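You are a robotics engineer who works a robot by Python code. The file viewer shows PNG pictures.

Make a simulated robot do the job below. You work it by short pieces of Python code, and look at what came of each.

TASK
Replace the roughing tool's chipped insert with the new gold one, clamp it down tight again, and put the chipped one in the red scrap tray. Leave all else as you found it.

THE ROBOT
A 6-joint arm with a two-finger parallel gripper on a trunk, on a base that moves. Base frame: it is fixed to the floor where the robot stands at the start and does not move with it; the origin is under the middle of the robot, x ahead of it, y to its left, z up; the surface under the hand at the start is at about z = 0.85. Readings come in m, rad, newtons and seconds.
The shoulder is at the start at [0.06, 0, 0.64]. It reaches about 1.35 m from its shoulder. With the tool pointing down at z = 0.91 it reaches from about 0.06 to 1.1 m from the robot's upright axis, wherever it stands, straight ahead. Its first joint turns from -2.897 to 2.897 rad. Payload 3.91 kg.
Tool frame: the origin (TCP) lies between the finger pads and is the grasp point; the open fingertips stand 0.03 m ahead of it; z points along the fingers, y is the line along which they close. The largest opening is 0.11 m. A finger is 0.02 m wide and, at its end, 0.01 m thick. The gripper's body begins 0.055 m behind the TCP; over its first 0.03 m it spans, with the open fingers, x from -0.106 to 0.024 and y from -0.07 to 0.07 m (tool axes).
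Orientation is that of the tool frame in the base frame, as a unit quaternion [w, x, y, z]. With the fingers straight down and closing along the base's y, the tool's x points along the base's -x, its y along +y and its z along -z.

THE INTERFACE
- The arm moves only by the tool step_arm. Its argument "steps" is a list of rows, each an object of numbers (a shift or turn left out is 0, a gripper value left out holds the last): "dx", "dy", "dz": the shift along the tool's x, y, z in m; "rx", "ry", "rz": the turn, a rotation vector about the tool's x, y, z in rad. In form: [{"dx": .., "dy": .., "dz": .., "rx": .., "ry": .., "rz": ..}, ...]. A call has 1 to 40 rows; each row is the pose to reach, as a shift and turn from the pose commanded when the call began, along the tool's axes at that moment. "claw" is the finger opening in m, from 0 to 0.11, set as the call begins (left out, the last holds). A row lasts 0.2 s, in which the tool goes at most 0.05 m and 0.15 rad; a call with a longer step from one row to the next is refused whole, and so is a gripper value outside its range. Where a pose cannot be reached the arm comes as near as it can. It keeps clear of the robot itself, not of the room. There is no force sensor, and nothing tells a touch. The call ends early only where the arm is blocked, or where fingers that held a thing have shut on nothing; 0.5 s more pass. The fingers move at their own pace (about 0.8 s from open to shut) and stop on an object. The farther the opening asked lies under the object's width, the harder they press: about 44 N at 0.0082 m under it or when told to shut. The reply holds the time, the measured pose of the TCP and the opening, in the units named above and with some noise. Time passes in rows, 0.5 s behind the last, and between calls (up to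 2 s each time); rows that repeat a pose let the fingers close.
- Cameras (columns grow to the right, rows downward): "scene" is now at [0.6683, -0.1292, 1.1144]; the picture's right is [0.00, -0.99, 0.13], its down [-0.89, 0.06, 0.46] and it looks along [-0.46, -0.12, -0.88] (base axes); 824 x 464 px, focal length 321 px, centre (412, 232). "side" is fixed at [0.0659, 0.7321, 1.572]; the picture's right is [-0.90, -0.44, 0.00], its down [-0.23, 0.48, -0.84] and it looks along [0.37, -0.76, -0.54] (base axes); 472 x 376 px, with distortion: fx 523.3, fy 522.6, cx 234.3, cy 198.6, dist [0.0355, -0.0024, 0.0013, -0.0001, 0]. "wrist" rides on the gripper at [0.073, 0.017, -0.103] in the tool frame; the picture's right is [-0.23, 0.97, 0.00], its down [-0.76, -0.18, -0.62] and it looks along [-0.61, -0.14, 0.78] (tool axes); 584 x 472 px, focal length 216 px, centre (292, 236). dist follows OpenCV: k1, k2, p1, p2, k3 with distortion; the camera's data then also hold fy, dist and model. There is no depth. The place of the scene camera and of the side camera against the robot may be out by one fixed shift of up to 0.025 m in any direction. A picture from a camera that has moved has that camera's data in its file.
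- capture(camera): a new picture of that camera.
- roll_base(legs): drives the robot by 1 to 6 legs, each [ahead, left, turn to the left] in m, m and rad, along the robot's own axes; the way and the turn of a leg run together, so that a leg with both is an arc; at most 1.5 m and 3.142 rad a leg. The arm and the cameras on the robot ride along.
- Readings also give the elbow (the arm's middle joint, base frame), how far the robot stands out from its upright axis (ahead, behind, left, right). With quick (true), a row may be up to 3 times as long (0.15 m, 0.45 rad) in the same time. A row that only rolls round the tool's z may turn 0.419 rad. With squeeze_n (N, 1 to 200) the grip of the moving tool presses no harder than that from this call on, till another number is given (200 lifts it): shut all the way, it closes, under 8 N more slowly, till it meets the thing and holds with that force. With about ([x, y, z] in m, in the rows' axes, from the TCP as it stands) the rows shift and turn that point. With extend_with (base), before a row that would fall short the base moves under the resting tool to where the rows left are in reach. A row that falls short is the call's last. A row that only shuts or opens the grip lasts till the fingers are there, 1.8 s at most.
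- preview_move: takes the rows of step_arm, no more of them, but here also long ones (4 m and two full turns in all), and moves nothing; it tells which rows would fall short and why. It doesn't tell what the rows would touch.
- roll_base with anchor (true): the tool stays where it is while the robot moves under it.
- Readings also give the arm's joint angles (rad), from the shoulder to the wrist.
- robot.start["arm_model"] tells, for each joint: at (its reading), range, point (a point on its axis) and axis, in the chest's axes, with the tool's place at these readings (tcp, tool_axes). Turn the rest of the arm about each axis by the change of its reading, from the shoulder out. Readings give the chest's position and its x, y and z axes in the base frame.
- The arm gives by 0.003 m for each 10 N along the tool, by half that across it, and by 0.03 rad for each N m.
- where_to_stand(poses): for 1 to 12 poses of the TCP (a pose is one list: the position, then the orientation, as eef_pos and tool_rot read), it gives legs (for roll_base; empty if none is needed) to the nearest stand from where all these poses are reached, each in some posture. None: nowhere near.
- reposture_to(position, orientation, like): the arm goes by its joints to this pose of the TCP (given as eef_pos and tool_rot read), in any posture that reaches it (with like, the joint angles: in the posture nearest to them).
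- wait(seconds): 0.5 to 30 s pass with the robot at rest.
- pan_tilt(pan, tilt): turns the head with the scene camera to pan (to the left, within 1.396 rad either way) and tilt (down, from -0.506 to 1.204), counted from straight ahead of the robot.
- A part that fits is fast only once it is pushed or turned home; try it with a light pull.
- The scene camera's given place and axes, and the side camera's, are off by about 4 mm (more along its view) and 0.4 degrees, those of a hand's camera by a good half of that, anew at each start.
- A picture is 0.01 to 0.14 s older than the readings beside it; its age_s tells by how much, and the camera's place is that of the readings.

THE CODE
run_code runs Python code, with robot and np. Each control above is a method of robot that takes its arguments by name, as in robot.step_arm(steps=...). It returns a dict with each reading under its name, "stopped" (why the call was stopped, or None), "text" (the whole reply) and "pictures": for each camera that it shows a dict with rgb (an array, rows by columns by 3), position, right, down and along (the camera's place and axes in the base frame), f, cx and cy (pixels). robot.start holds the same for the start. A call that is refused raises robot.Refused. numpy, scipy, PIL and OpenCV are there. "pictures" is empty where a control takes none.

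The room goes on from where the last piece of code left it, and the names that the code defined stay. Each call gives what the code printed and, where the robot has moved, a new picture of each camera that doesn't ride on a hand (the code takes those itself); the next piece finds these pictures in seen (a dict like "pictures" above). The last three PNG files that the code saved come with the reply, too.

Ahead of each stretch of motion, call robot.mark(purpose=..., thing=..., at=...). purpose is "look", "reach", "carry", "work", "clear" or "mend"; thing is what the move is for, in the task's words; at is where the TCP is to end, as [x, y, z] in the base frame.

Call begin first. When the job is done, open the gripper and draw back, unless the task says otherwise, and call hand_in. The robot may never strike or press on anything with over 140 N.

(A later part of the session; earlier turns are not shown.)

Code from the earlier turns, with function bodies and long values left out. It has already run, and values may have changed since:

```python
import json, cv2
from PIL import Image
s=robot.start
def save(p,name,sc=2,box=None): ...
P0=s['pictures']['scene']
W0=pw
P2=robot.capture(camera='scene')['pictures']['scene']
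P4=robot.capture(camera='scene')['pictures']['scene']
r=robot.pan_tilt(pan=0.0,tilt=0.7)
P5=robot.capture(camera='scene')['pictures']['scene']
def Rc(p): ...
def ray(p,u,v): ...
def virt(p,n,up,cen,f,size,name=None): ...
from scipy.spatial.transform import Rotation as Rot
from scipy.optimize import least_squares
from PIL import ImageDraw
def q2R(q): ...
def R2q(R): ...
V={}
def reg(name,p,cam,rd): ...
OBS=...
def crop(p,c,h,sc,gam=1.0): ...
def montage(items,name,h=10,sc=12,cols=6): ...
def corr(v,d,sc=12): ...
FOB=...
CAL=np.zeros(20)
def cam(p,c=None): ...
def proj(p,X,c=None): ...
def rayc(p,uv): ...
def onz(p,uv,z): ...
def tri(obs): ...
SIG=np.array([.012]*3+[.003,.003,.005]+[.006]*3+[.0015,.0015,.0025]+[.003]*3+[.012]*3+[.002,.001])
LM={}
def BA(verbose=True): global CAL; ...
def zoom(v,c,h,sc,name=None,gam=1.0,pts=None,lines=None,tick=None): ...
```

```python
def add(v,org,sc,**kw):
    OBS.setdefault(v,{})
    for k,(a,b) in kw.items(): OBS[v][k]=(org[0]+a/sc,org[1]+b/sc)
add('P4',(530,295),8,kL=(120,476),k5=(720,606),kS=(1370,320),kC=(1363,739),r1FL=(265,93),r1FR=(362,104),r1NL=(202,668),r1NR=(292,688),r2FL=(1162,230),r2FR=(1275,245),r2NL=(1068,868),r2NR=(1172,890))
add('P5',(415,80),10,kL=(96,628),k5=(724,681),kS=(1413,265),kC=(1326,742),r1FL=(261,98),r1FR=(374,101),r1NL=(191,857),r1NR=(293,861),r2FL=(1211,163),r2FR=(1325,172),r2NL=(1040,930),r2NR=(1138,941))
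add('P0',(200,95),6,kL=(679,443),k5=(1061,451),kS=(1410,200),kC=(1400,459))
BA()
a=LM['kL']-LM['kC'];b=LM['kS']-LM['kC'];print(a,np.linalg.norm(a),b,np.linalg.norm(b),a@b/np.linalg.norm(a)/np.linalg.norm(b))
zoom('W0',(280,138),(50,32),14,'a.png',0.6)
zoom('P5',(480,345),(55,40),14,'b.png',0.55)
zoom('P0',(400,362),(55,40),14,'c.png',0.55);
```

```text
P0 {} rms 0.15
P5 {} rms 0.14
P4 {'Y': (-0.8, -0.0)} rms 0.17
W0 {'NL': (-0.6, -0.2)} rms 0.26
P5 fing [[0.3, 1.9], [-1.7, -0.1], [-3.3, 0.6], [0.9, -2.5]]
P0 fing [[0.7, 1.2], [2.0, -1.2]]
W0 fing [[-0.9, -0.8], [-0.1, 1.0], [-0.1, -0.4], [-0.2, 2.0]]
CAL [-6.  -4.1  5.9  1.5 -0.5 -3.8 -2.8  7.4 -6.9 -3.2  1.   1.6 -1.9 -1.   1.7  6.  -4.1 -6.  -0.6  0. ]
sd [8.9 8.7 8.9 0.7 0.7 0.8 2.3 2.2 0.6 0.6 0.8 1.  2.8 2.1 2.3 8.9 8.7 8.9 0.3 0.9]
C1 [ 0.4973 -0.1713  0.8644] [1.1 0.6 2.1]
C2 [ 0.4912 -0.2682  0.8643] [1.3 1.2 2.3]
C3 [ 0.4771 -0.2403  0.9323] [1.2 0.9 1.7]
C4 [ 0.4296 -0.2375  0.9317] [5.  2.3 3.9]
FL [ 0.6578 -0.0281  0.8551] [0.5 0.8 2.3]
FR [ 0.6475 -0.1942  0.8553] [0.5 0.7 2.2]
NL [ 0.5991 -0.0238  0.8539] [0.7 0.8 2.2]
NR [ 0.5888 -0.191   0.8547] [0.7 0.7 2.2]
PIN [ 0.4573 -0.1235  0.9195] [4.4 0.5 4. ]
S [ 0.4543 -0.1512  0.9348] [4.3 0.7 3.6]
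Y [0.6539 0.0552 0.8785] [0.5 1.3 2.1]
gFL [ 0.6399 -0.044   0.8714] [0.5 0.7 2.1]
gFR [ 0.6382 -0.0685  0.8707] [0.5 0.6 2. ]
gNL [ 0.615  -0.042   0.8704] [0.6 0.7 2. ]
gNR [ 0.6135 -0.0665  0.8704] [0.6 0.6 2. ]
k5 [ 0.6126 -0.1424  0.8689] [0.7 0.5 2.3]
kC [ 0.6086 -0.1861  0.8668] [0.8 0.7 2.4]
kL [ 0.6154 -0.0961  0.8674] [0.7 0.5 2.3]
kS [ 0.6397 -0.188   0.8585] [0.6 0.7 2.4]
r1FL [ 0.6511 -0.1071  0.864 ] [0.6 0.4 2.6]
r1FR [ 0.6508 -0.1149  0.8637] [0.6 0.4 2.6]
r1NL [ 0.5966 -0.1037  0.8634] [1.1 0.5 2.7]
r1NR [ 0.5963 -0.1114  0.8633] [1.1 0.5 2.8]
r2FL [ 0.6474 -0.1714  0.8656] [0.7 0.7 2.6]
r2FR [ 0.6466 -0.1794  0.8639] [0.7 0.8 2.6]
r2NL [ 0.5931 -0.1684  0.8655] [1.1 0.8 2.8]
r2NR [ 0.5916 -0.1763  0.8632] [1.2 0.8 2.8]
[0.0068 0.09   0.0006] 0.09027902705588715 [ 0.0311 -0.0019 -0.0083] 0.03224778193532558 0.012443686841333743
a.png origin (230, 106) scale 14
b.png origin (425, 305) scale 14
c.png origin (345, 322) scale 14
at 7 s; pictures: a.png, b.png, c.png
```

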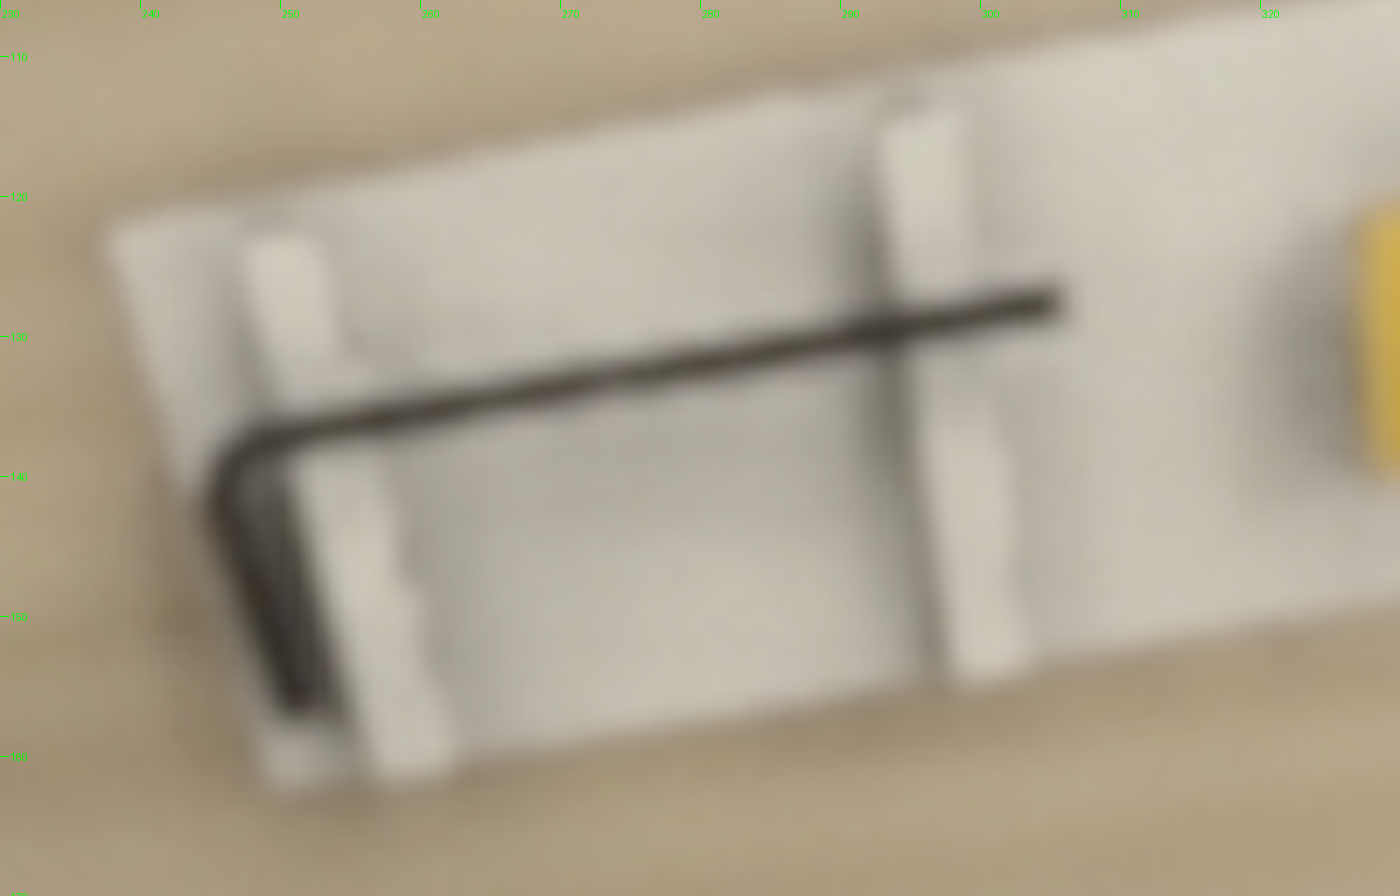

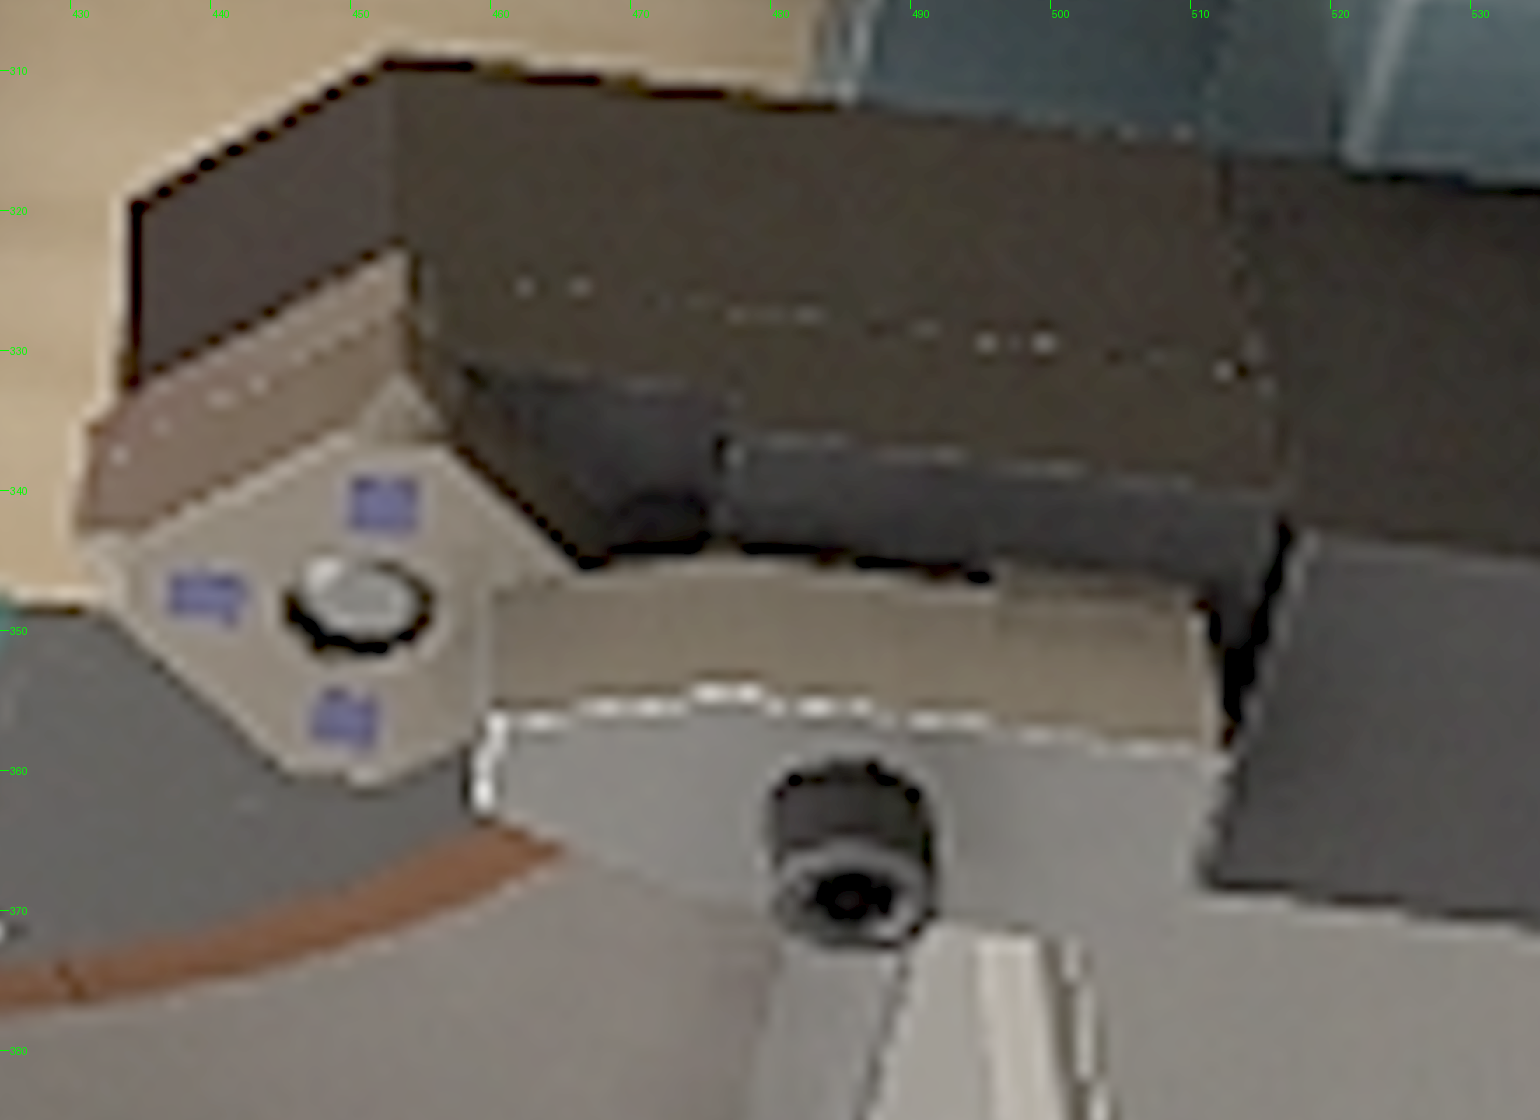

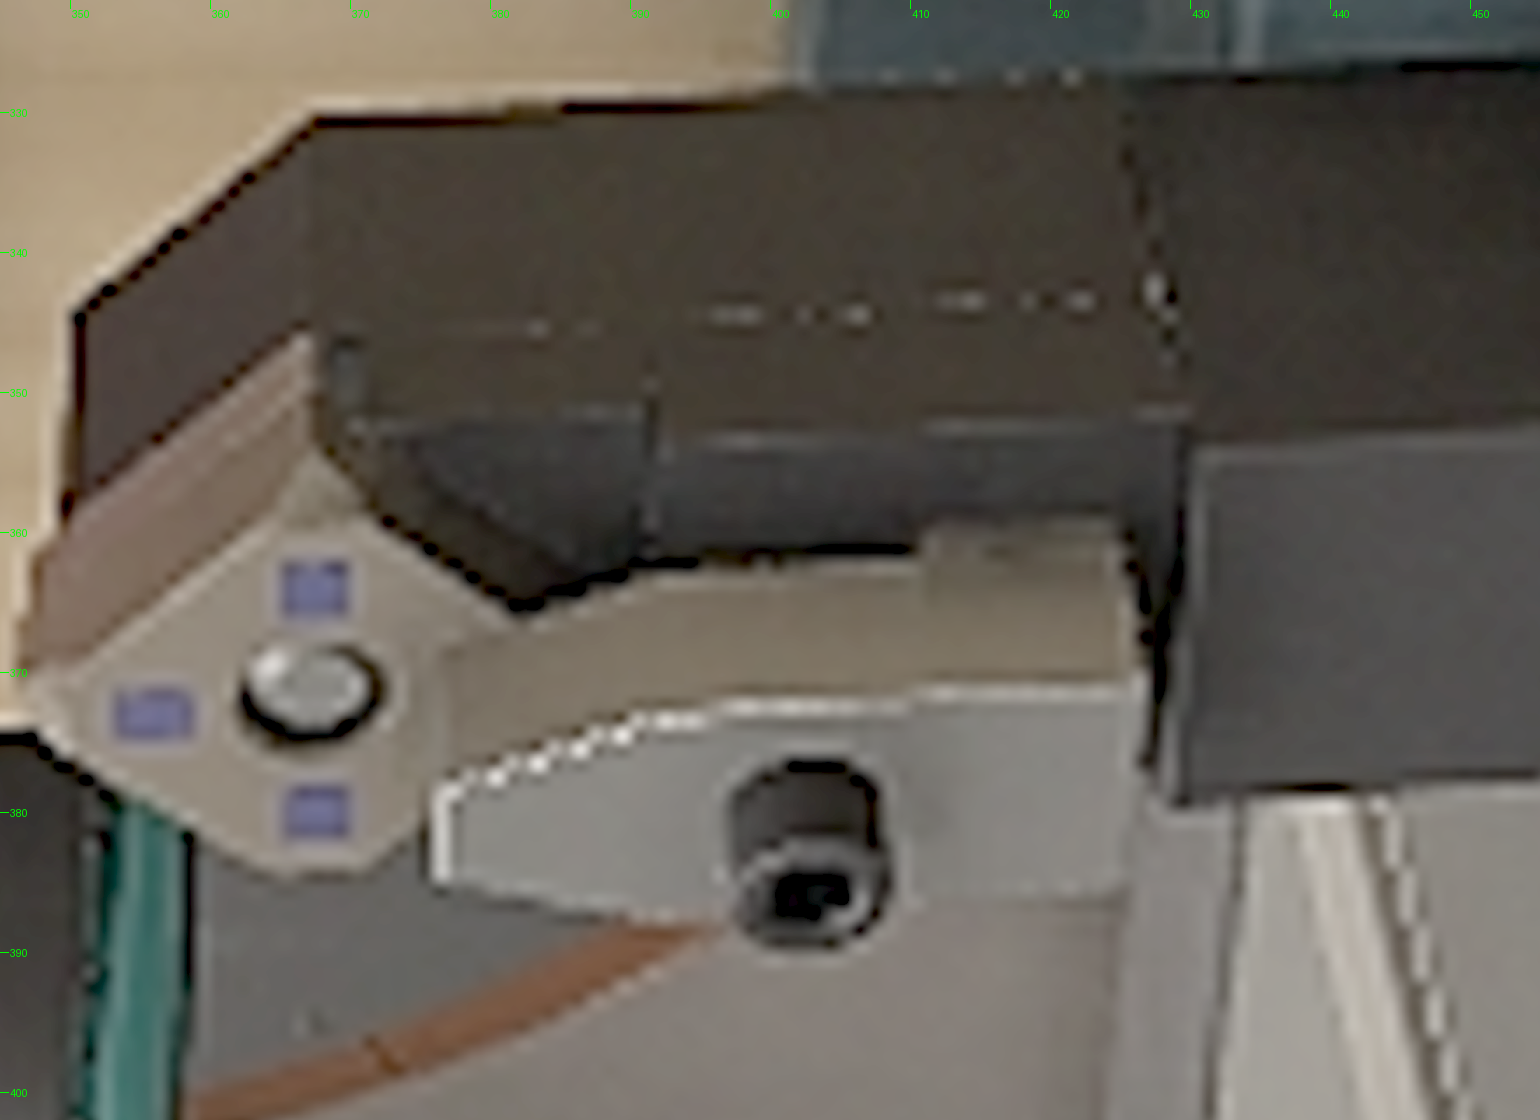

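```python
add('W0',(230,106),14,kL=(1062,301),kS=(302,712),kC=(205,449))
BA(False)
a=LM['kL']-LM['kC'];b=LM['kS']-LM['kC'];print(LM['kC'],a,np.linalg.norm(a),b,np.linalg.norm(b))
AM=s['arm_model'];CP=np.array(s['chest position']);CA=np.array(s['chest axes']).T
def FK(q):
    p=np.array(AM['tcp']);R=np.array(AM['tool_axes']).T
    for i in range(6,-1,-1):
        ax=np.array(AM['axis'][i])
        if not ax.any():continue
        M=Rot.from_rotvec(ax/np.linalg.norm(ax)*(q[i]-AM['at'][i])).as_matrix();o=np.array(AM['point'][i]);p=o+M@(p-o);R=M@R
    return CP+CA@p,CA@R
def IK(p,R,q0):
    def f(q):
        a,B=FK(q);return np.r_[a-p,0.3*Rot.from_matrix(B@R.T).as_rotvec(),q[2]]
    return least_squares(f,q0).x
rad=np.radians;deg=np.degrees
def Rz(a):return Rot.from_rotvec([0,0,a]).as_matrix()
def Rx(a):return Rot.from_rotvec([a,0,0]).as_matrix()
def Ry(a):return Rot.from_rotvec([0,a,0]).as_matrix()
R0=np.diag([-1.,1,-1])
def down(yaw):return Rz(rad(yaw))@R0
def unit(v):v=np.array(v,float);return v/np.linalg.norm(v)
CMD=[np.array(r['eef_pos']),q2R(r['tool_rot'])];LAST=r
def rows_of(poses):
    out=[]
    for p,R in poses:
        d=CMD[1].T@(p-CMD[0]);w=Rot.from_matrix(CMD[1].T@R).as_rotvec()
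        out.append(dict(zip(('dx','dy','dz','rx','ry','rz'),map(float,np.r_[d,w]))))
    return out
def err():
    return (np.array(LAST['eef_pos'])-CMD[0])*1000,Rot.from_matrix(q2R(LAST['tool_rot'])@CMD[1].T).as_rotvec()*1000
def run(poses,quiet=False,**kw):
    global LAST
    LAST=robot.step_arm(steps=rows_of(poses),**kw);CMD[0],CMD[1]=np.array(poses[-1][0],float),poses[-1][1]
    e,w=err()
    if not quiet or LAST['stopped']:print('t',LAST['time_s'],'n',len(poses),'pos',LAST['eef_pos'],'w',LAST['width'],'err mm',e.round(1),'mrad',w.round(0),'q',LAST['joint angles'],'stopped',LAST['stopped'])
    if LAST['stopped']:print(LAST['text']);raise RuntimeError('stopped')
    return LAST
def curve(ctrl,R1=None,v=0.035,w=0.12,rspan=(0,1),start=None,nmin=2,rv=None):
    p0,Ra=start or CMD;R1=Ra if R1 is None else R1
    C=np.array([p0]+[np.array(c,float) for c in ctrl]);t=np.linspace(0,1,401)
    from scipy.interpolate import BSpline
    k=min(2,len(C)-1);kn=np.r_[[0]*k,np.linspace(0,1,len(C)-k+1),[1]*k];P=BSpline(kn,C,k)(t)
    rv=Rot.from_matrix(R1@Ra.T).as_rotvec() if rv is None else np.array(rv,float)
    a=np.clip((t-rspan[0])/(rspan[1]-rspan[0]),0,1)
    if rspan!=(0,1):a=a*a*(3-2*a)
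    cost=np.r_[0,np.cumsum(np.maximum(np.linalg.norm(np.diff(P,axis=0),axis=1)/v,np.diff(a)*np.linalg.norm(rv)/w)+1e-9)]
    n=max(nmin,int(np.ceil(cost[-1]))+(1 if cost[-1]>2 else 0));wt=np.ones(n)
    if cost[-1]>2:wt[0]=wt[-1]=.5
    out=[]
    for c in np.cumsum(wt)/wt.sum()*cost[-1]:
        out.append((np.array([np.interp(c,cost,P[:,i]) for i in range(3)]),Rot.from_rotvec(rv*np.interp(c,cost,a)).as_matrix()@Ra))
    return out
def snap(n):
    for cm,pre in(('scene','P'),('wrist','W')):
        reg(pre+str(n),robot.capture(camera=cm)['pictures'][cm],cm,LAST);V[pre+str(n)]['cmd']=(CMD[0].copy(),CMD[1].copy())
l=unit(a*[1,1,0]);kyaw=deg(np.arctan2(-l[0],l[1]));print('key yaw',kyaw)
Rk=down(-90+kyaw)@Rx(rad(-13));print(Rk)
gk=LM['kC']+0.05*l;pk=gk-0.024*Rk[:,2]
q=IK(pk,Rk,np.array([.2,0,0,1.8,0,1.4,1.3]));print(pk,q)
S=LM['S'];q=np.array([.2,0,0,2,-1,1.2,0])
for ps in range(40,300,20):
    R=down(-90+ps)@Rx(rad(60));p=S-R@np.array([-.05,.033*.866,.024+.0165]);q=IK(p,R,q);print(ps,p,R[:,2],q)
```

```text
[ 0.6088 -0.1859  0.8674] [0.0065 0.0897 0.0001] 0.08996649609204066 [ 0.0308 -0.0022 -0.0092] 0.03219109155913071
key yaw -4.169898357980797
[[ 0.0727  0.9718  0.2244]
 [ 0.9974 -0.0709 -0.0164]
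 [ 0.      0.225  -0.9744]]
[ 0.607  -0.1356  0.8908] [ 0.2553 -0.0983 -0.      2.0178  0.0485  0.9992  1.3665]
40 [ 0.4384 -0.0994  0.9802] [-0.6634 -0.5567 -0.5   ] [-0.0315 -0.0999 -0.      2.0342 -0.6468  2.0468  0.8628]
60 [ 0.4217 -0.108   0.9802] [-0.433 -0.75  -0.5  ] [-0.1043 -0.2063  0.      2.1316 -0.8266  1.879   0.6492]
80 [ 0.409  -0.1219  0.9802] [-0.1504 -0.8529 -0.5   ] [-0.1422 -0.3313 -0.      2.2301 -0.9732  1.6651  0.4426]
100 [ 0.4018 -0.1393  0.9802] [ 0.1504 -0.8529 -0.5   ] [-0.1185 -0.4665 -0.      2.318  -1.0757  1.3844  0.2185]
120 [ 0.401  -0.158   0.9802] [ 0.433 -0.75  -0.5  ] [ 0.0112 -0.5906  0.      2.3828 -1.0878  0.9997 -0.0694]
140 [ 0.4066 -0.176   0.9802] [ 0.6634 -0.5567 -0.5   ] [ 0.279  -0.6609  0.      2.4131 -0.7904  0.5188 -0.6317]
160 [ 0.418  -0.1909  0.9802] [ 0.8138 -0.2962 -0.5   ] [ 0.5921 -0.6365  0.      2.403   0.5676  0.3981 -2.2256]
180 [ 0.4339 -0.201   0.9802] [ 0.866 -0.    -0.5  ] [ 0.7932 -0.5333  0.      2.3545  1.0749  0.7776 -2.9623]
200 [ 0.4522 -0.2051  0.9802] [ 0.8138  0.2962 -0.5   ] [ 0.8645 -0.3999  0.      2.2769  1.1272  1.1157 -3.247 ]
220 [ 0.4709 -0.2027  0.9802] [ 0.6634  0.5567 -0.5   ] [ 0.8536 -0.268  -0.      2.1822  1.0776  1.3858 -3.4333]
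240 [ 0.4876 -0.194   0.9802] [ 0.433  0.75  -0.5  ] [ 0.7961 -0.1515 -0.      2.0829  0.9876  1.6124 -3.5883]
260 [ 0.5003 -0.1802  0.9802] [ 0.1504  0.8529 -0.5   ] [ 0.7121 -0.0557  0.      1.9899  0.8719  1.8097 -3.7399]
280 [ 0.5075 -0.1628  0.9802] [-0.1504  0.8529 -0.5   ] [ 0.6124  0.0167 -0.      1.9127  0.7296  1.9809 -3.9075]
at 7 s; pictures: none, as the robot has not moved
```

```python
robot.mark(purpose='reach',thing='hex key of the roughing tool',at=pk.tolist())
pre=pk-0.035*Rk[:,2]
run(curve([pre-0.05*Rk[:,2],pre],Rk),claw=0.022)
snap(6)
print(LAST['text'])
p=V['P6'];print(p['tR'].T@(p['position']-p['tp']),V['P5']['tR'].T@(V['P5']['position']-V['P5']['tp']))
def fing(v):
    p=V[v];return [p['tp']+p['tR']@np.array([sx*(.009+CAL[18]),sy*p['w']/2,.03+CAL[19]]) for sx in(-1,1) for sy in(-1,1)]
zoom('P6',(412,232),(412,232),2,'a.png',0.8,pts=list(LM.values())+fing('P6'))
zoom('W6',(292,160),(292,160),3,'b.png',0.8,pts=list(LM.values())+fing('W6'));
```

```text
t 11.7 n 15 pos [0.5975, -0.1335, 0.9267] w 0.0225 err mm [-1.7  1.6  1.8] mrad [-2. -1. -1.] q [0.257, -0.134, 0.0, 1.981, 0.045, 1.068, 1.368] stopped None
time_s: 11.7
eef_pos: [0.5975, -0.1335, 0.9267]
tool_rot: [0.084, 0.728, 0.676, 0.077]
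width: 0.0225
joint angles: [0.257, -0.134, 0.0, 1.981, 0.045, 1.068, 1.368]
elbow: [0.0262, 0.0104, 1.2331]
joints allow a turn about the tool's z of: [1.571, -4.363]
robot x, y, heading: [-0.0017, 0.0015, -0.003]
stands out: [0.641, 0.305, 0.305, 0.305]
chest position: [0.0612, -0.0017, 0.6389]
chest axes: [[1.0, 0.0, -0.0023], [0.0, 1.0, 0.0003], [0.0023, -0.0003, 1.0]]
head pan, tilt: [0.101, 0.527]
[-0.0475  0.0117 -0.0178] [-0.0477  0.0129 -0.0184]
a.png origin (0, 0) scale 2
b.png origin (0, 0) scale 3
at 12 s; pictures: scene, side, a.png, b.png
```

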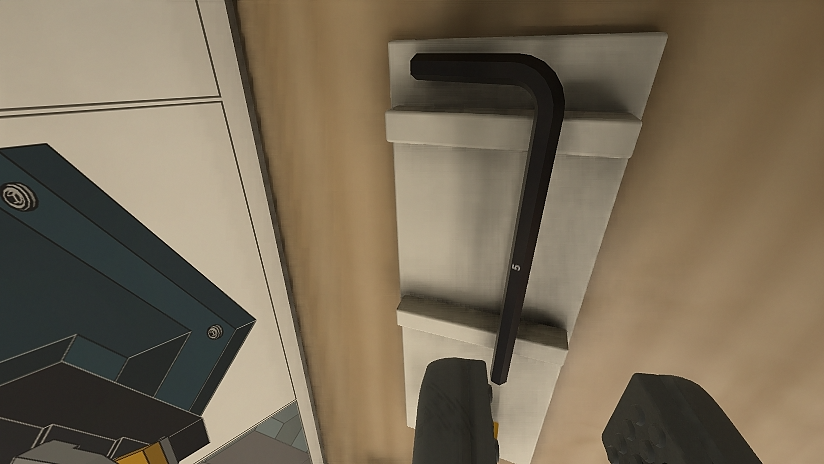

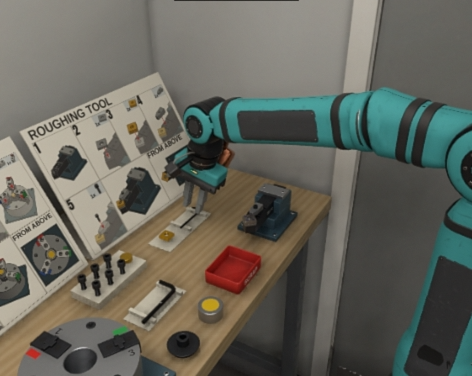

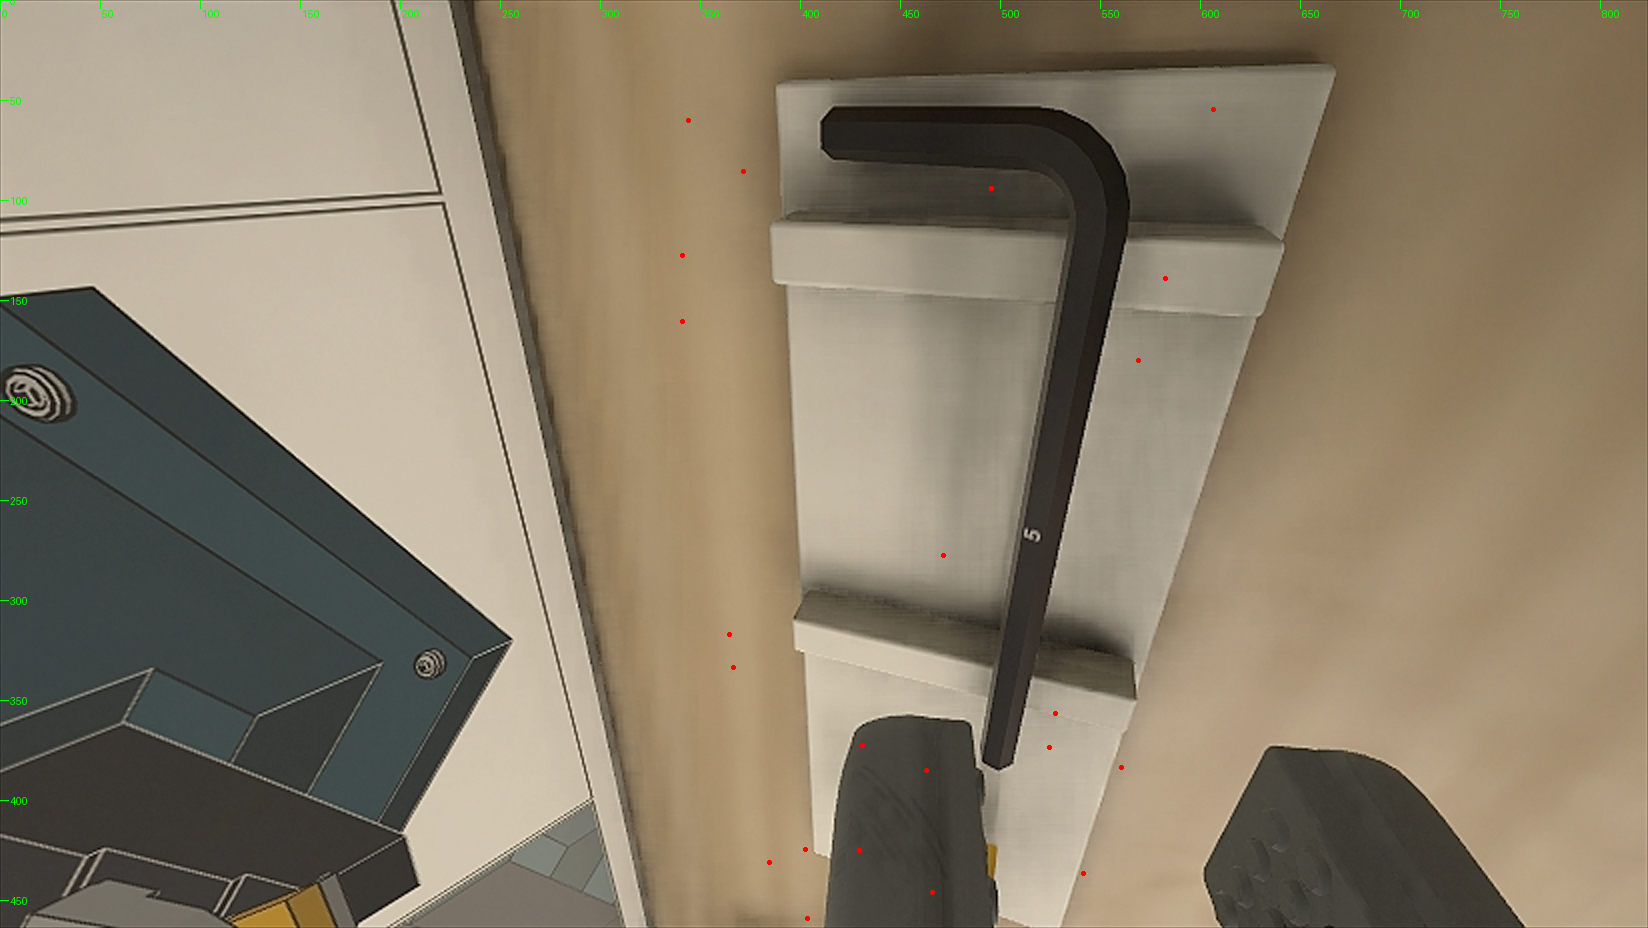

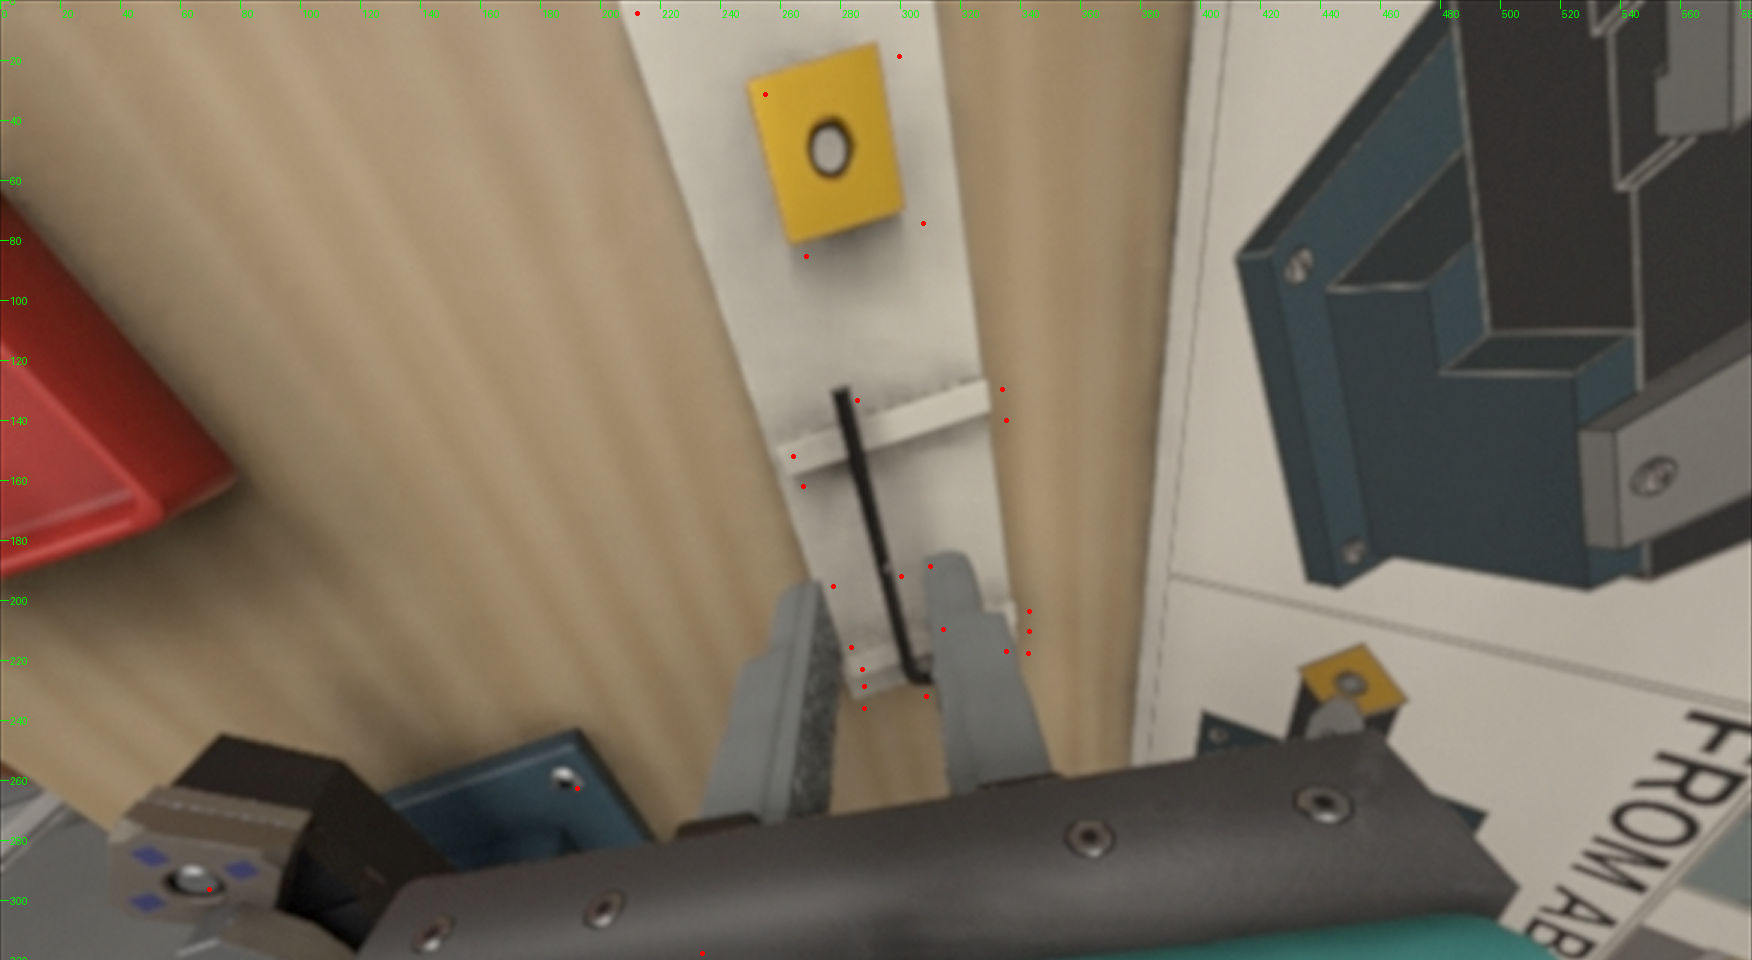

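```python
for n in('W0','W6','P5','P6'):
    p=V[n];print(n,p['position'],p['tR'].T@(p['position']-p['tp']),(Rc(p)@p['tR']).ravel())
for a_,b_ in(('W0','P5'),('W6','P6')):
    print(Rc(V[a_])@(V[b_]['position']-V[a_]['position']),Rot.from_matrix(Rc(V[a_])@Rc(V[b_]).T).as_rotvec())
snap(7)
for n in('W6','W7','P6','P7'):
    p=V[n];print(n,p['position'],p['along'],CMD[1].T@(p['position']-CMD[0]))
print(seen['scene']['position'])
zoom('P7',(525,100),(155,80),5,'a.png',0.6)
zoom('P7',(490,320),(110,80),6,'b.png',0.6)
zoom('W7',(290,120),(65,120),6,'c.png',0.8);
```

```text
W0 [ 0.5427 -0.0962  1.2003] [ 0.0731  0.0196 -0.1031] [-0.2282  0.9736  0.0021 -0.7609 -0.177  -0.6242 -0.6074 -0.1441  0.7813]
W6 [ 0.5969 -0.0576  1.0311] [ 0.0755  0.0176 -0.1032] [-0.2269  0.9738  0.0003 -0.7616 -0.1772 -0.6233 -0.607  -0.1416  0.782 ]
P5 [ 0.6633 -0.1027  1.1153] [-0.0477  0.0129 -0.0184] [ 0.0001 -0.995   0.0997  0.8645 -0.05   -0.5001  0.5026  0.0862  0.8602]
P6 [ 0.6013 -0.1814  0.9468] [-0.0475  0.0117 -0.0178] [-0.0016 -0.9949  0.1003  0.8646 -0.0518 -0.4998  0.5025  0.0859  0.8603]
[0.0212 0.0402 0.1405] [ 0.1731 -1.6602  2.3957]
[0.0222 0.0415 0.1423] [ 0.1714 -1.6586  2.3963]
W6 [ 0.5969 -0.0576  1.0311] [-0.0061 -0.6094 -0.7929] [ 0.0771  0.0162 -0.1052]
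W7 [ 0.5969 -0.0576  1.0311] [-0.0061 -0.6094 -0.7929] [ 0.0771  0.0162 -0.1052]
P6 [ 0.6013 -0.1814  0.9468] [ 0.3149  0.4793 -0.8192] [-0.0461  0.0103 -0.0201]
P7 [ 0.6013 -0.1814  0.9468] [ 0.3149  0.4793 -0.8192] [-0.0461  0.0103 -0.0201]
[ 0.6013 -0.1814  0.9468]
a.png origin (370, 20) scale 5
b.png origin (380, 240) scale 6
c.png origin (225, 0) scale 6
at 12 s; pictures: a.png, b.png, c.png
```

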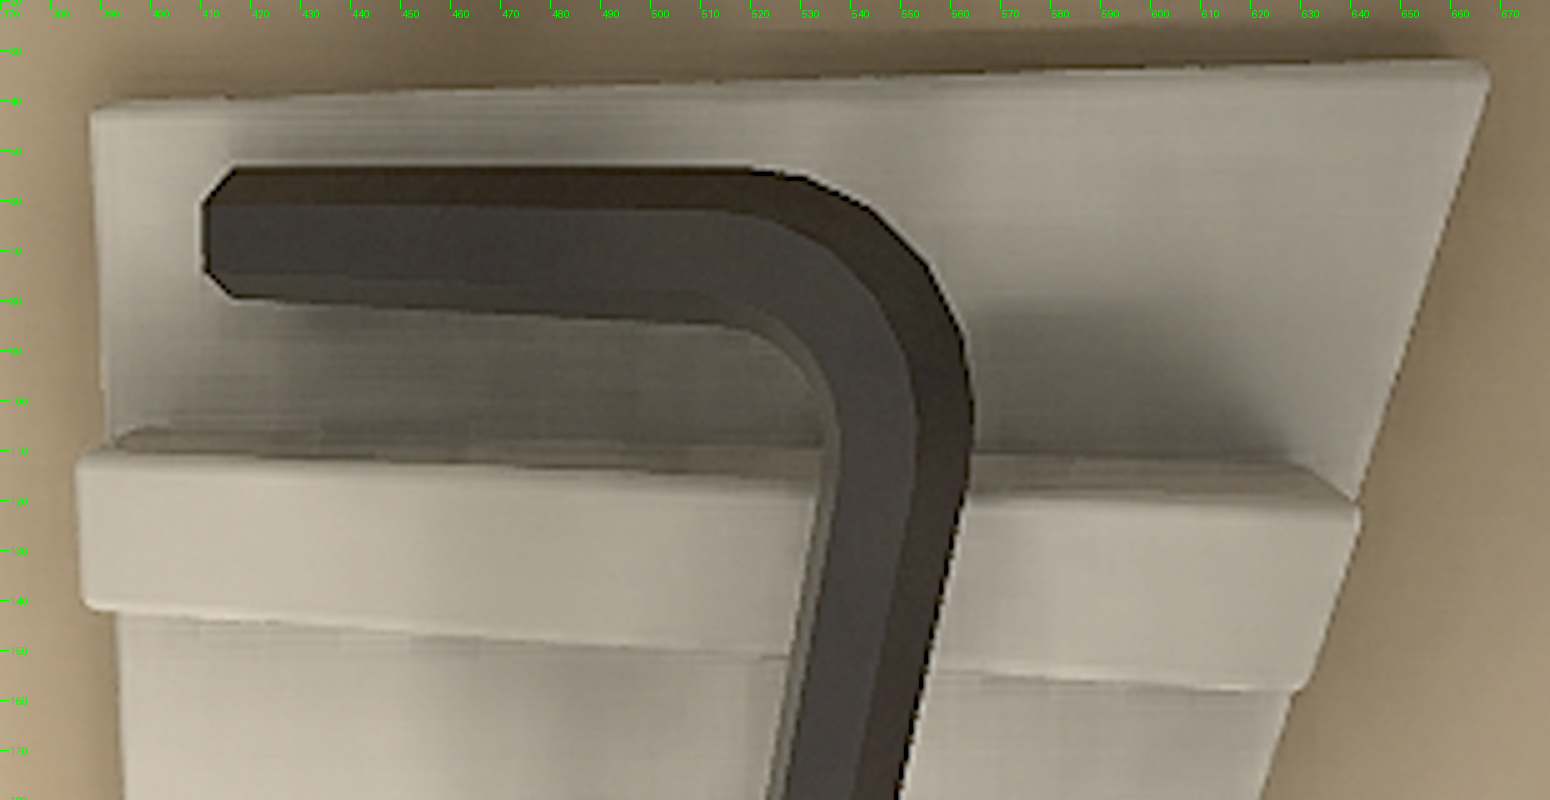

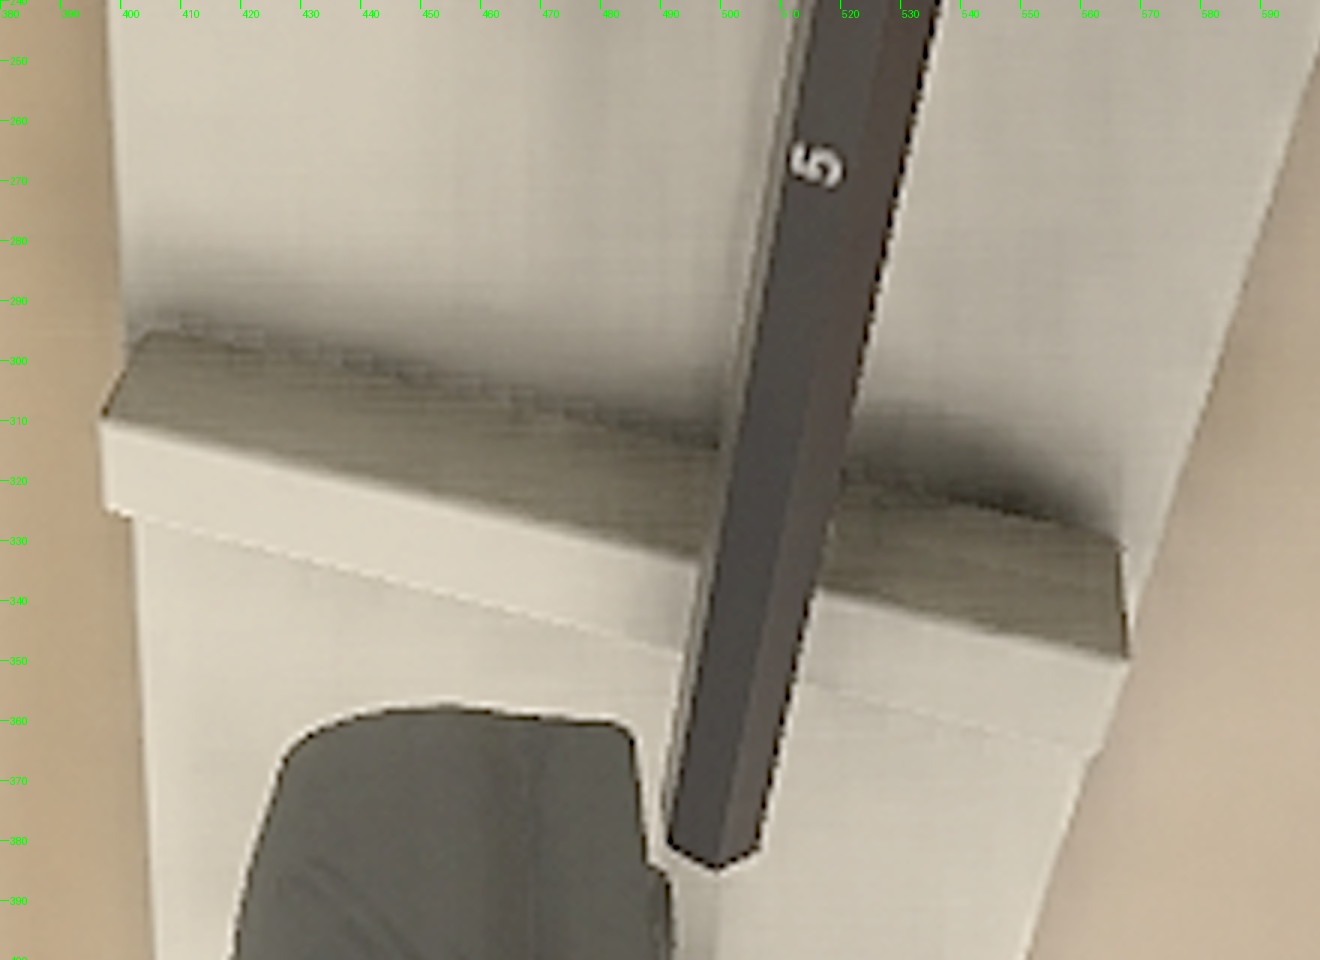

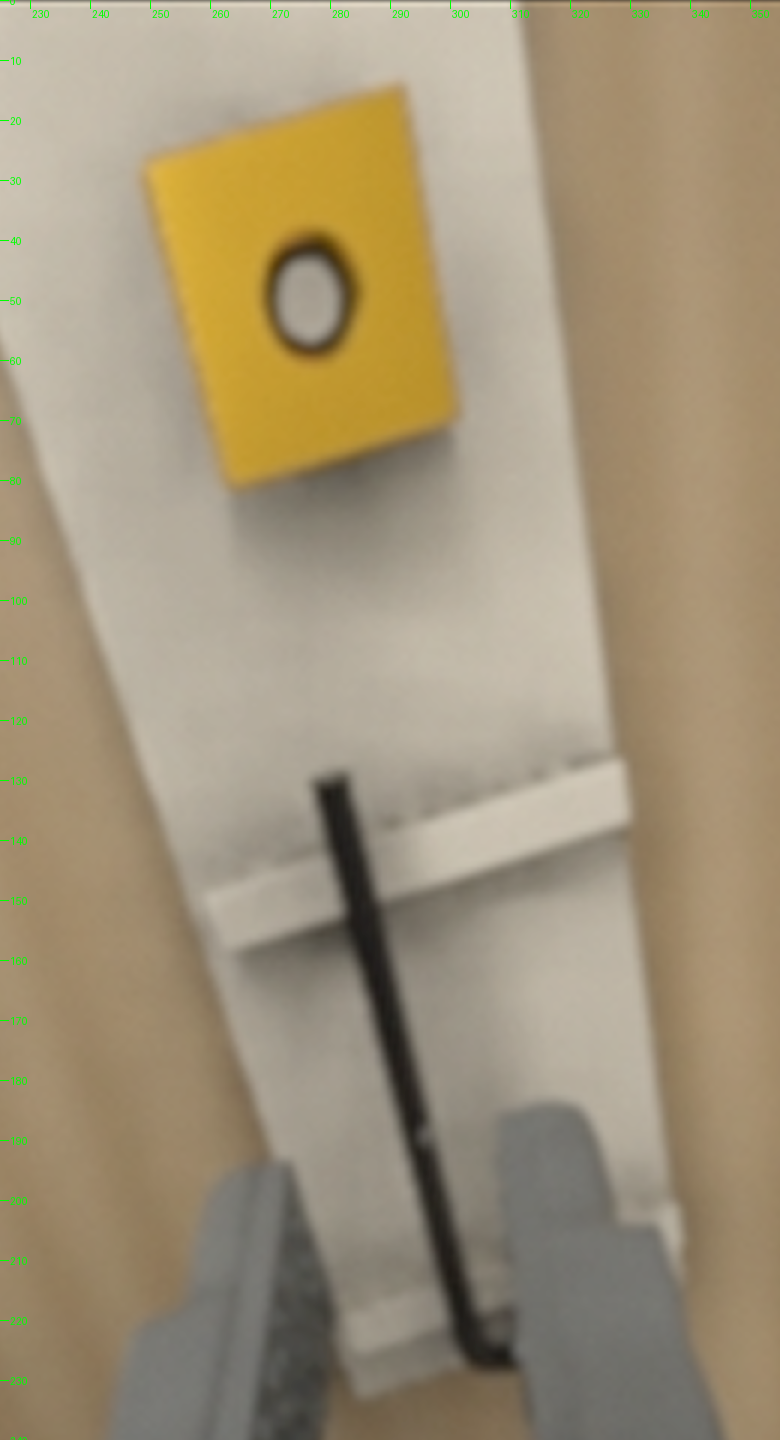

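```python
def orth(R):U,_,W=np.linalg.svd(R);return U@W
RWT=orth(Rc(V['W0'])@V['W0']['tR']+Rc(V['W6'])@V['W6']['tR'])
def rig(n,g,ref=None):
    p=V[n];p['g']=g
    if p['cam']=='wrist':p['co']=np.array([.073,.017,-.103]);p['cR']=RWT
    elif ref:p['co']=V[ref]['co'];p['cR']=V[ref]['cR']
    else:p['co']=p['tR'].T@(p['position']-p['tp']);p['cR']=orth(Rc(p)@p['tR'])
tR0=orth(Rc(V['W0']).T@RWT)
for n in('P0','P2','P4','P5','W0'):V[n]['tR']=tR0;rig(n,0)
GD={}
HEADREF='P5'
def snap(n):
    for cm,pre in(('scene','P'),('wrist','W')):
        ims=[robot.capture(camera=cm)['pictures'][cm] for i in range(3)]
        p=dict(ims[-1]);p['rgb']=np.mean([np.asarray(i['rgb'],float) for i in ims],0).round()
        reg(pre+str(n),p,cm,LAST);V[pre+str(n)]['cmd']=(CMD[0].copy(),CMD[1].copy())
    tR=orth(Rc(V['W%s'%n]).T@RWT)
    for pre in 'PW':V[pre+str(n)]['tR']=tR;rig(pre+str(n),n,HEADREF)
snap(7)
CAL=np.zeros(14) # scene shift(tool), scene rot, wrist shift(tool), wrist rot, hw, ztip
CAL[:3]=[-.012,-.008,.008];HS=np.zeros(3)
def tool(p,gd=None):
    if isinstance(p,str):p=V[p]
    d=(GD if gd is None else gd).get(p['g'],np.zeros(6))
    return p['tp']+d[:3],Rot.from_rotvec(d[3:]).as_matrix()@p['tR']
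def cam(p,c=None):
    c,gd,hs=(CAL,GD,HS) if c is None else c
    tp,tR=tool(p,gd);k=0 if p['cam']=='scene' else 6
    co=p['co']+c[k:k+3]
    if k==0:co=co+(p['cR']-V['P5']['cR']).T@hs
    return tp+tR@co,Rot.from_rotvec(c[k+3:k+6]).as_matrix()@p['cR']@tR.T
def fing(v):
    p=V[v];tp,tR=tool(p);return [tp+tR@np.array([sx*(.009+CAL[12]),sy*p['w']/2,.03+CAL[13]]) for sx in(-1,1) for sy in(-1,1)]
SIG=np.array([.015]*3+[.006]*3+[.002]*3+[.004]*3+[.002,.001]);GS=np.array([.0007]*3+[.0015]*3)
def BA(verbose=True,show=None):
    global CAL,HS
    names=sorted({k for v in OBS for k in OBS[v] if sum(k in OBS[u] for u in OBS)>=2});gs=sorted({V[v]['g'] for v in OBS},key=str)
    X0=np.array([LM.get(k,tri([(v,OBS[v][k]) for v in OBS if k in OBS[v]])) for k in names]);n0=17+6*len(gs)
    sg={v:np.array([np.hypot(.3,.00025*V[v]['f']/np.linalg.norm(X0[names.index(k)]-cam(V[v])[0])) for k in OBS[v] if k in names]) for v in OBS}
    def res(x,sh=False):
        gd={g:x[17+6*i:23+6*i] for i,g in enumerate(gs)};c=(x[:14],gd,x[14:17]);X=x[n0:].reshape(-1,3);out=[x[:14]/SIG,x[14:17]/.01]+[gd[g]/GS for g in gs]
        for v in OBS:
            ks=[k for k in OBS[v] if k in names]
            if not ks: continue
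            e=proj(v,X[[names.index(k) for k in ks]],c)-np.array([OBS[v][k] for k in ks]);out.append((e/sg[v][:,None]).ravel())
            if sh:print(v,{k:tuple(np.round(a,1).tolist()) for k,a,g in zip(ks,e,sg[v]) if np.abs(a).max()>1.5*g},'rms',np.sqrt((e**2).mean()).round(2))
        for v in FOB:
            p=V[v];tp,tR=tool(p,gd)
            T=np.array([[sx*(.009+x[12]),sy*p['w']/2,.03+x[13]] for sx,sy in FOB[v]])
            e=proj(v,tp+T@tR.T,c)-np.array(list(FOB[v].values()));out.append(e.ravel()/(3 if p['cam']=='scene' else 1.))
            if sh:print(v,'fing',e.round(1).tolist())
        return np.concatenate(out)
    so=least_squares(res,np.r_[CAL,HS,np.concatenate([GD.get(g,np.zeros(6)) for g in gs]),X0.ravel()],x_scale=1e-3,loss='soft_l1',f_scale=2,max_nfev=30)
    CAL=so.x[:14];HS=so.x[14:17];sd=np.sqrt(np.diag(np.linalg.inv(so.jac.T@so.jac)))
    for i,g in enumerate(gs):GD[g]=so.x[17+6*i:23+6*i]
    for i,k in enumerate(names): LM[k]=so.x[n0+3*i:n0+3+3*i]
    if verbose:
        res(so.x,True);print('CAL',(CAL*1000).round(1),HS);print('sd',(sd[:14]*1000).round(1))
        for g in gs:print('g',g,(GD[g]*1000).round(1))
        for i,k in enumerate(names):
            if show is None or k.startswith(show):print(k,LM[k].round(4),(sd[n0+3*i:n0+3+3*i]*1000).round(1))
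add('P7',(370,20),5,FR=(92,112),NR=(1490,70),r2FR=(76,458),r2FL=(82,608),r2NR=(1364,506),r2NL=(1305,692),kS=(237,234),k5=((380+817/6-370)*5,(240+165/6-20)*5))
add('P7',(380,240),6,r1FR=(100,419),r1FL=(106,512),r1NR=(1131,660),r1NL=(1099,752))
add('W7',(225,0),6,gNL=(142,162),gFL=(404,84),gFR=(461,417),gNR=(230,492),kL=(331,778),k5=(424,1136),r1NL=(203,900),r1NR=(222,956),r1FL=(624,758),r1FR=(632,822),NR=(358,1400),r2NR=(345,1358))
OBS['W7'].update(C1=(566/3,779/3),PIN=(195/3,880/3))
FOB['P7']={(-1,1):(485.5,360),(-1,-1):(635,373),(1,-1):(602,436)}
FOB['W7']={(1,1):(225+503/6,1112/6),(1,-1):(225+290/6,1160/6)}
BA()
zoom('P7',(412,232),(412,232),2,'a.png',0.8,pts=list(LM.values())+fing('P7'))
zoom('W7',(110,280),(100,50),8,'b.png',0.7,pts=list(LM.values())+fing('W7'));
```

```text
P0 {'FL': (-0.9, -0.4), 'gFL': (-1.2, -0.9), 'gFR': (-0.7, -0.5), 'gNL': (-0.7, -0.4), 'C1': (0.6, -0.9), 'PIN': (-0.7, -1.7)} rms 0.55
P5 {'FR': (0.3, 0.7), 'NR': (0.3, 0.7), 'C3': (0.9, 0.2), 'PIN': (0.5, -1.9), 'kS': (0.3, 0.9), 'r1NL': (0.1, 0.8), 'r1NR': (-0.5, 1.1), 'r2FL': (0.9, 0.6), 'r2NL': (0.1, 1.1), 'r2NR': (-0.2, 0.7)} rms 0.52
P4 {'Y': (-0.4, 0.7), 'kS': (-0.1, -1.0), 'r1NL': (0.5, 0.9), 'r1NR': (0.6, 0.9), 'r2FL': (-0.0, -0.8)} rms 0.41
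W0 {'FL': (-1.6, -0.9), 'NL': (-2.2, -0.2), 'C1': (2.1, 0.0), 'C3': (9.1, -0.8), 'Y': (-4.3, -1.3), 'gFL': (0.4, -1.0), 'gFR': (1.0, -0.2), 'gNR': (0.6, -0.3), 'gNL': (0.4, -0.7), 'kL': (1.4, -0.1), 'kS': (-0.4, 0.7), 'kC': (0.6, -0.1)} rms 2.03
P7 {'NR': (-1.7, 0.3), 'r1FR': (-1.8, 0.1), 'r1NR': (-2.6, -0.8), 'r1NL': (-2.2, -0.5)} rms 1.02
W7 {'gNL': (0.2, 1.2), 'gFL': (0.0, 3.1), 'gFR': (-0.3, 1.5), 'r1NL': (-0.3, -1.2), 'r1FL': (-3.1, 0.3), 'r1FR': (-2.7, 0.1), 'NR': (-2.3, 2.3), 'r2NR': (-0.2, 0.8), 'C1': (-3.4, 3.4), 'PIN': (-0.5, 2.1)} rms 1.61
P5 fing [[56.1, -0.8], [48.6, 0.3], [125.4, -0.8], [108.5, -1.1]]
P0 fing [[78.0, -17.4], [70.8, -18.0]]
W0 fing [[0.7, -3.4], [1.5, -2.8], [6.0, -0.2], [4.8, 2.1]]
P7 fing [[-10.3, 7.5], [-24.7, 4.8], [-17.4, -4.7]]
W7 fing [[3.7, -1.1], [7.4, -1.6]]
CAL [ -9.    5.6  11.6  -1.4  -3.5  -8.5  -4.3 -15.3  -6.3 -54.7 -54.7 -30.1  -0.8   0.6] [ 0.0016 -0.001  -0.001 ]
sd [0.6 0.6 1.1 2.5 2.5 0.7 0.9 0.7 1.6 2.4 2.5 3.  0.3 1. ]
g 0 [  0.3  -5.3   1.4  -0.7 -12.9   0.2]
g 7 [-0.3  5.3 -1.4 -0.4  7.3 -0.1]
C1 [ 0.4902 -0.1666  0.8546] [1.7 3.9 2.3]
C2 [ 0.486  -0.2647  0.8587] [1.8 4.1 2.3]
C3 [ 0.475  -0.2333  0.9312] [1.8 4.  1.9]
C4 [ 0.4233 -0.2321  0.9271] [5.2 4.6 3.9]
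FL [ 0.6551 -0.0189  0.8485] [1.1 3.9 2.6]
FR [ 0.6445 -0.1895  0.848 ] [1.  3.9 2. ]
NL [ 0.5946 -0.0142  0.845 ] [1.2 3.9 2.3]
NR [ 0.5842 -0.1861  0.8474] [1.1 3.9 2. ]
PIN [ 0.4591 -0.1163  0.9187] [2.4 3.8 2.6]
S [ 0.4474 -0.1444  0.9292] [4.6 3.9 3.8]
Y [0.6506 0.066  0.8715] [1.  4.3 2.6]
gFL [ 0.637  -0.0349  0.8656] [1.  3.9 2. ]
gFR [ 0.6354 -0.0603  0.866 ] [0.9 3.8 2. ]
gNL [ 0.6112 -0.0327  0.8632] [1.  3.9 2. ]
gNR [ 0.6099 -0.0584  0.8642] [1.  3.8 2. ]
k5 [ 0.609  -0.1357  0.8631] [1.  3.8 1.8]
kC [ 0.6048 -0.1807  0.8608] [1.  3.9 2. ]
kL [ 0.6118 -0.0886  0.8611] [1.  3.8 2. ]
kS [ 0.6363 -0.1834  0.8504] [1.  3.9 2. ]
r1FL [ 0.6483 -0.0996  0.857 ] [1.  3.8 1.9]
r1FR [ 0.648  -0.1075  0.8572] [1.  3.8 1.9]
r1NL [ 0.5922 -0.0963  0.8573] [1.1 3.8 1.9]
r1NR [ 0.5919 -0.104   0.8577] [1.1 3.8 1.9]
r2FL [ 0.6441 -0.1666  0.857 ] [1.  3.8 1.9]
r2FR [ 0.6436 -0.1742  0.857 ] [1.  3.9 1.9]
r2NL [ 0.5876 -0.1632  0.8568] [1.1 3.8 1.9]
r2NR [ 0.587  -0.1708  0.856 ] [1.1 3.9 1.9]
a.png origin (0, 0) scale 2
b.png origin (10, 230) scale 8
at 12 s; pictures: a.png, b.png
```

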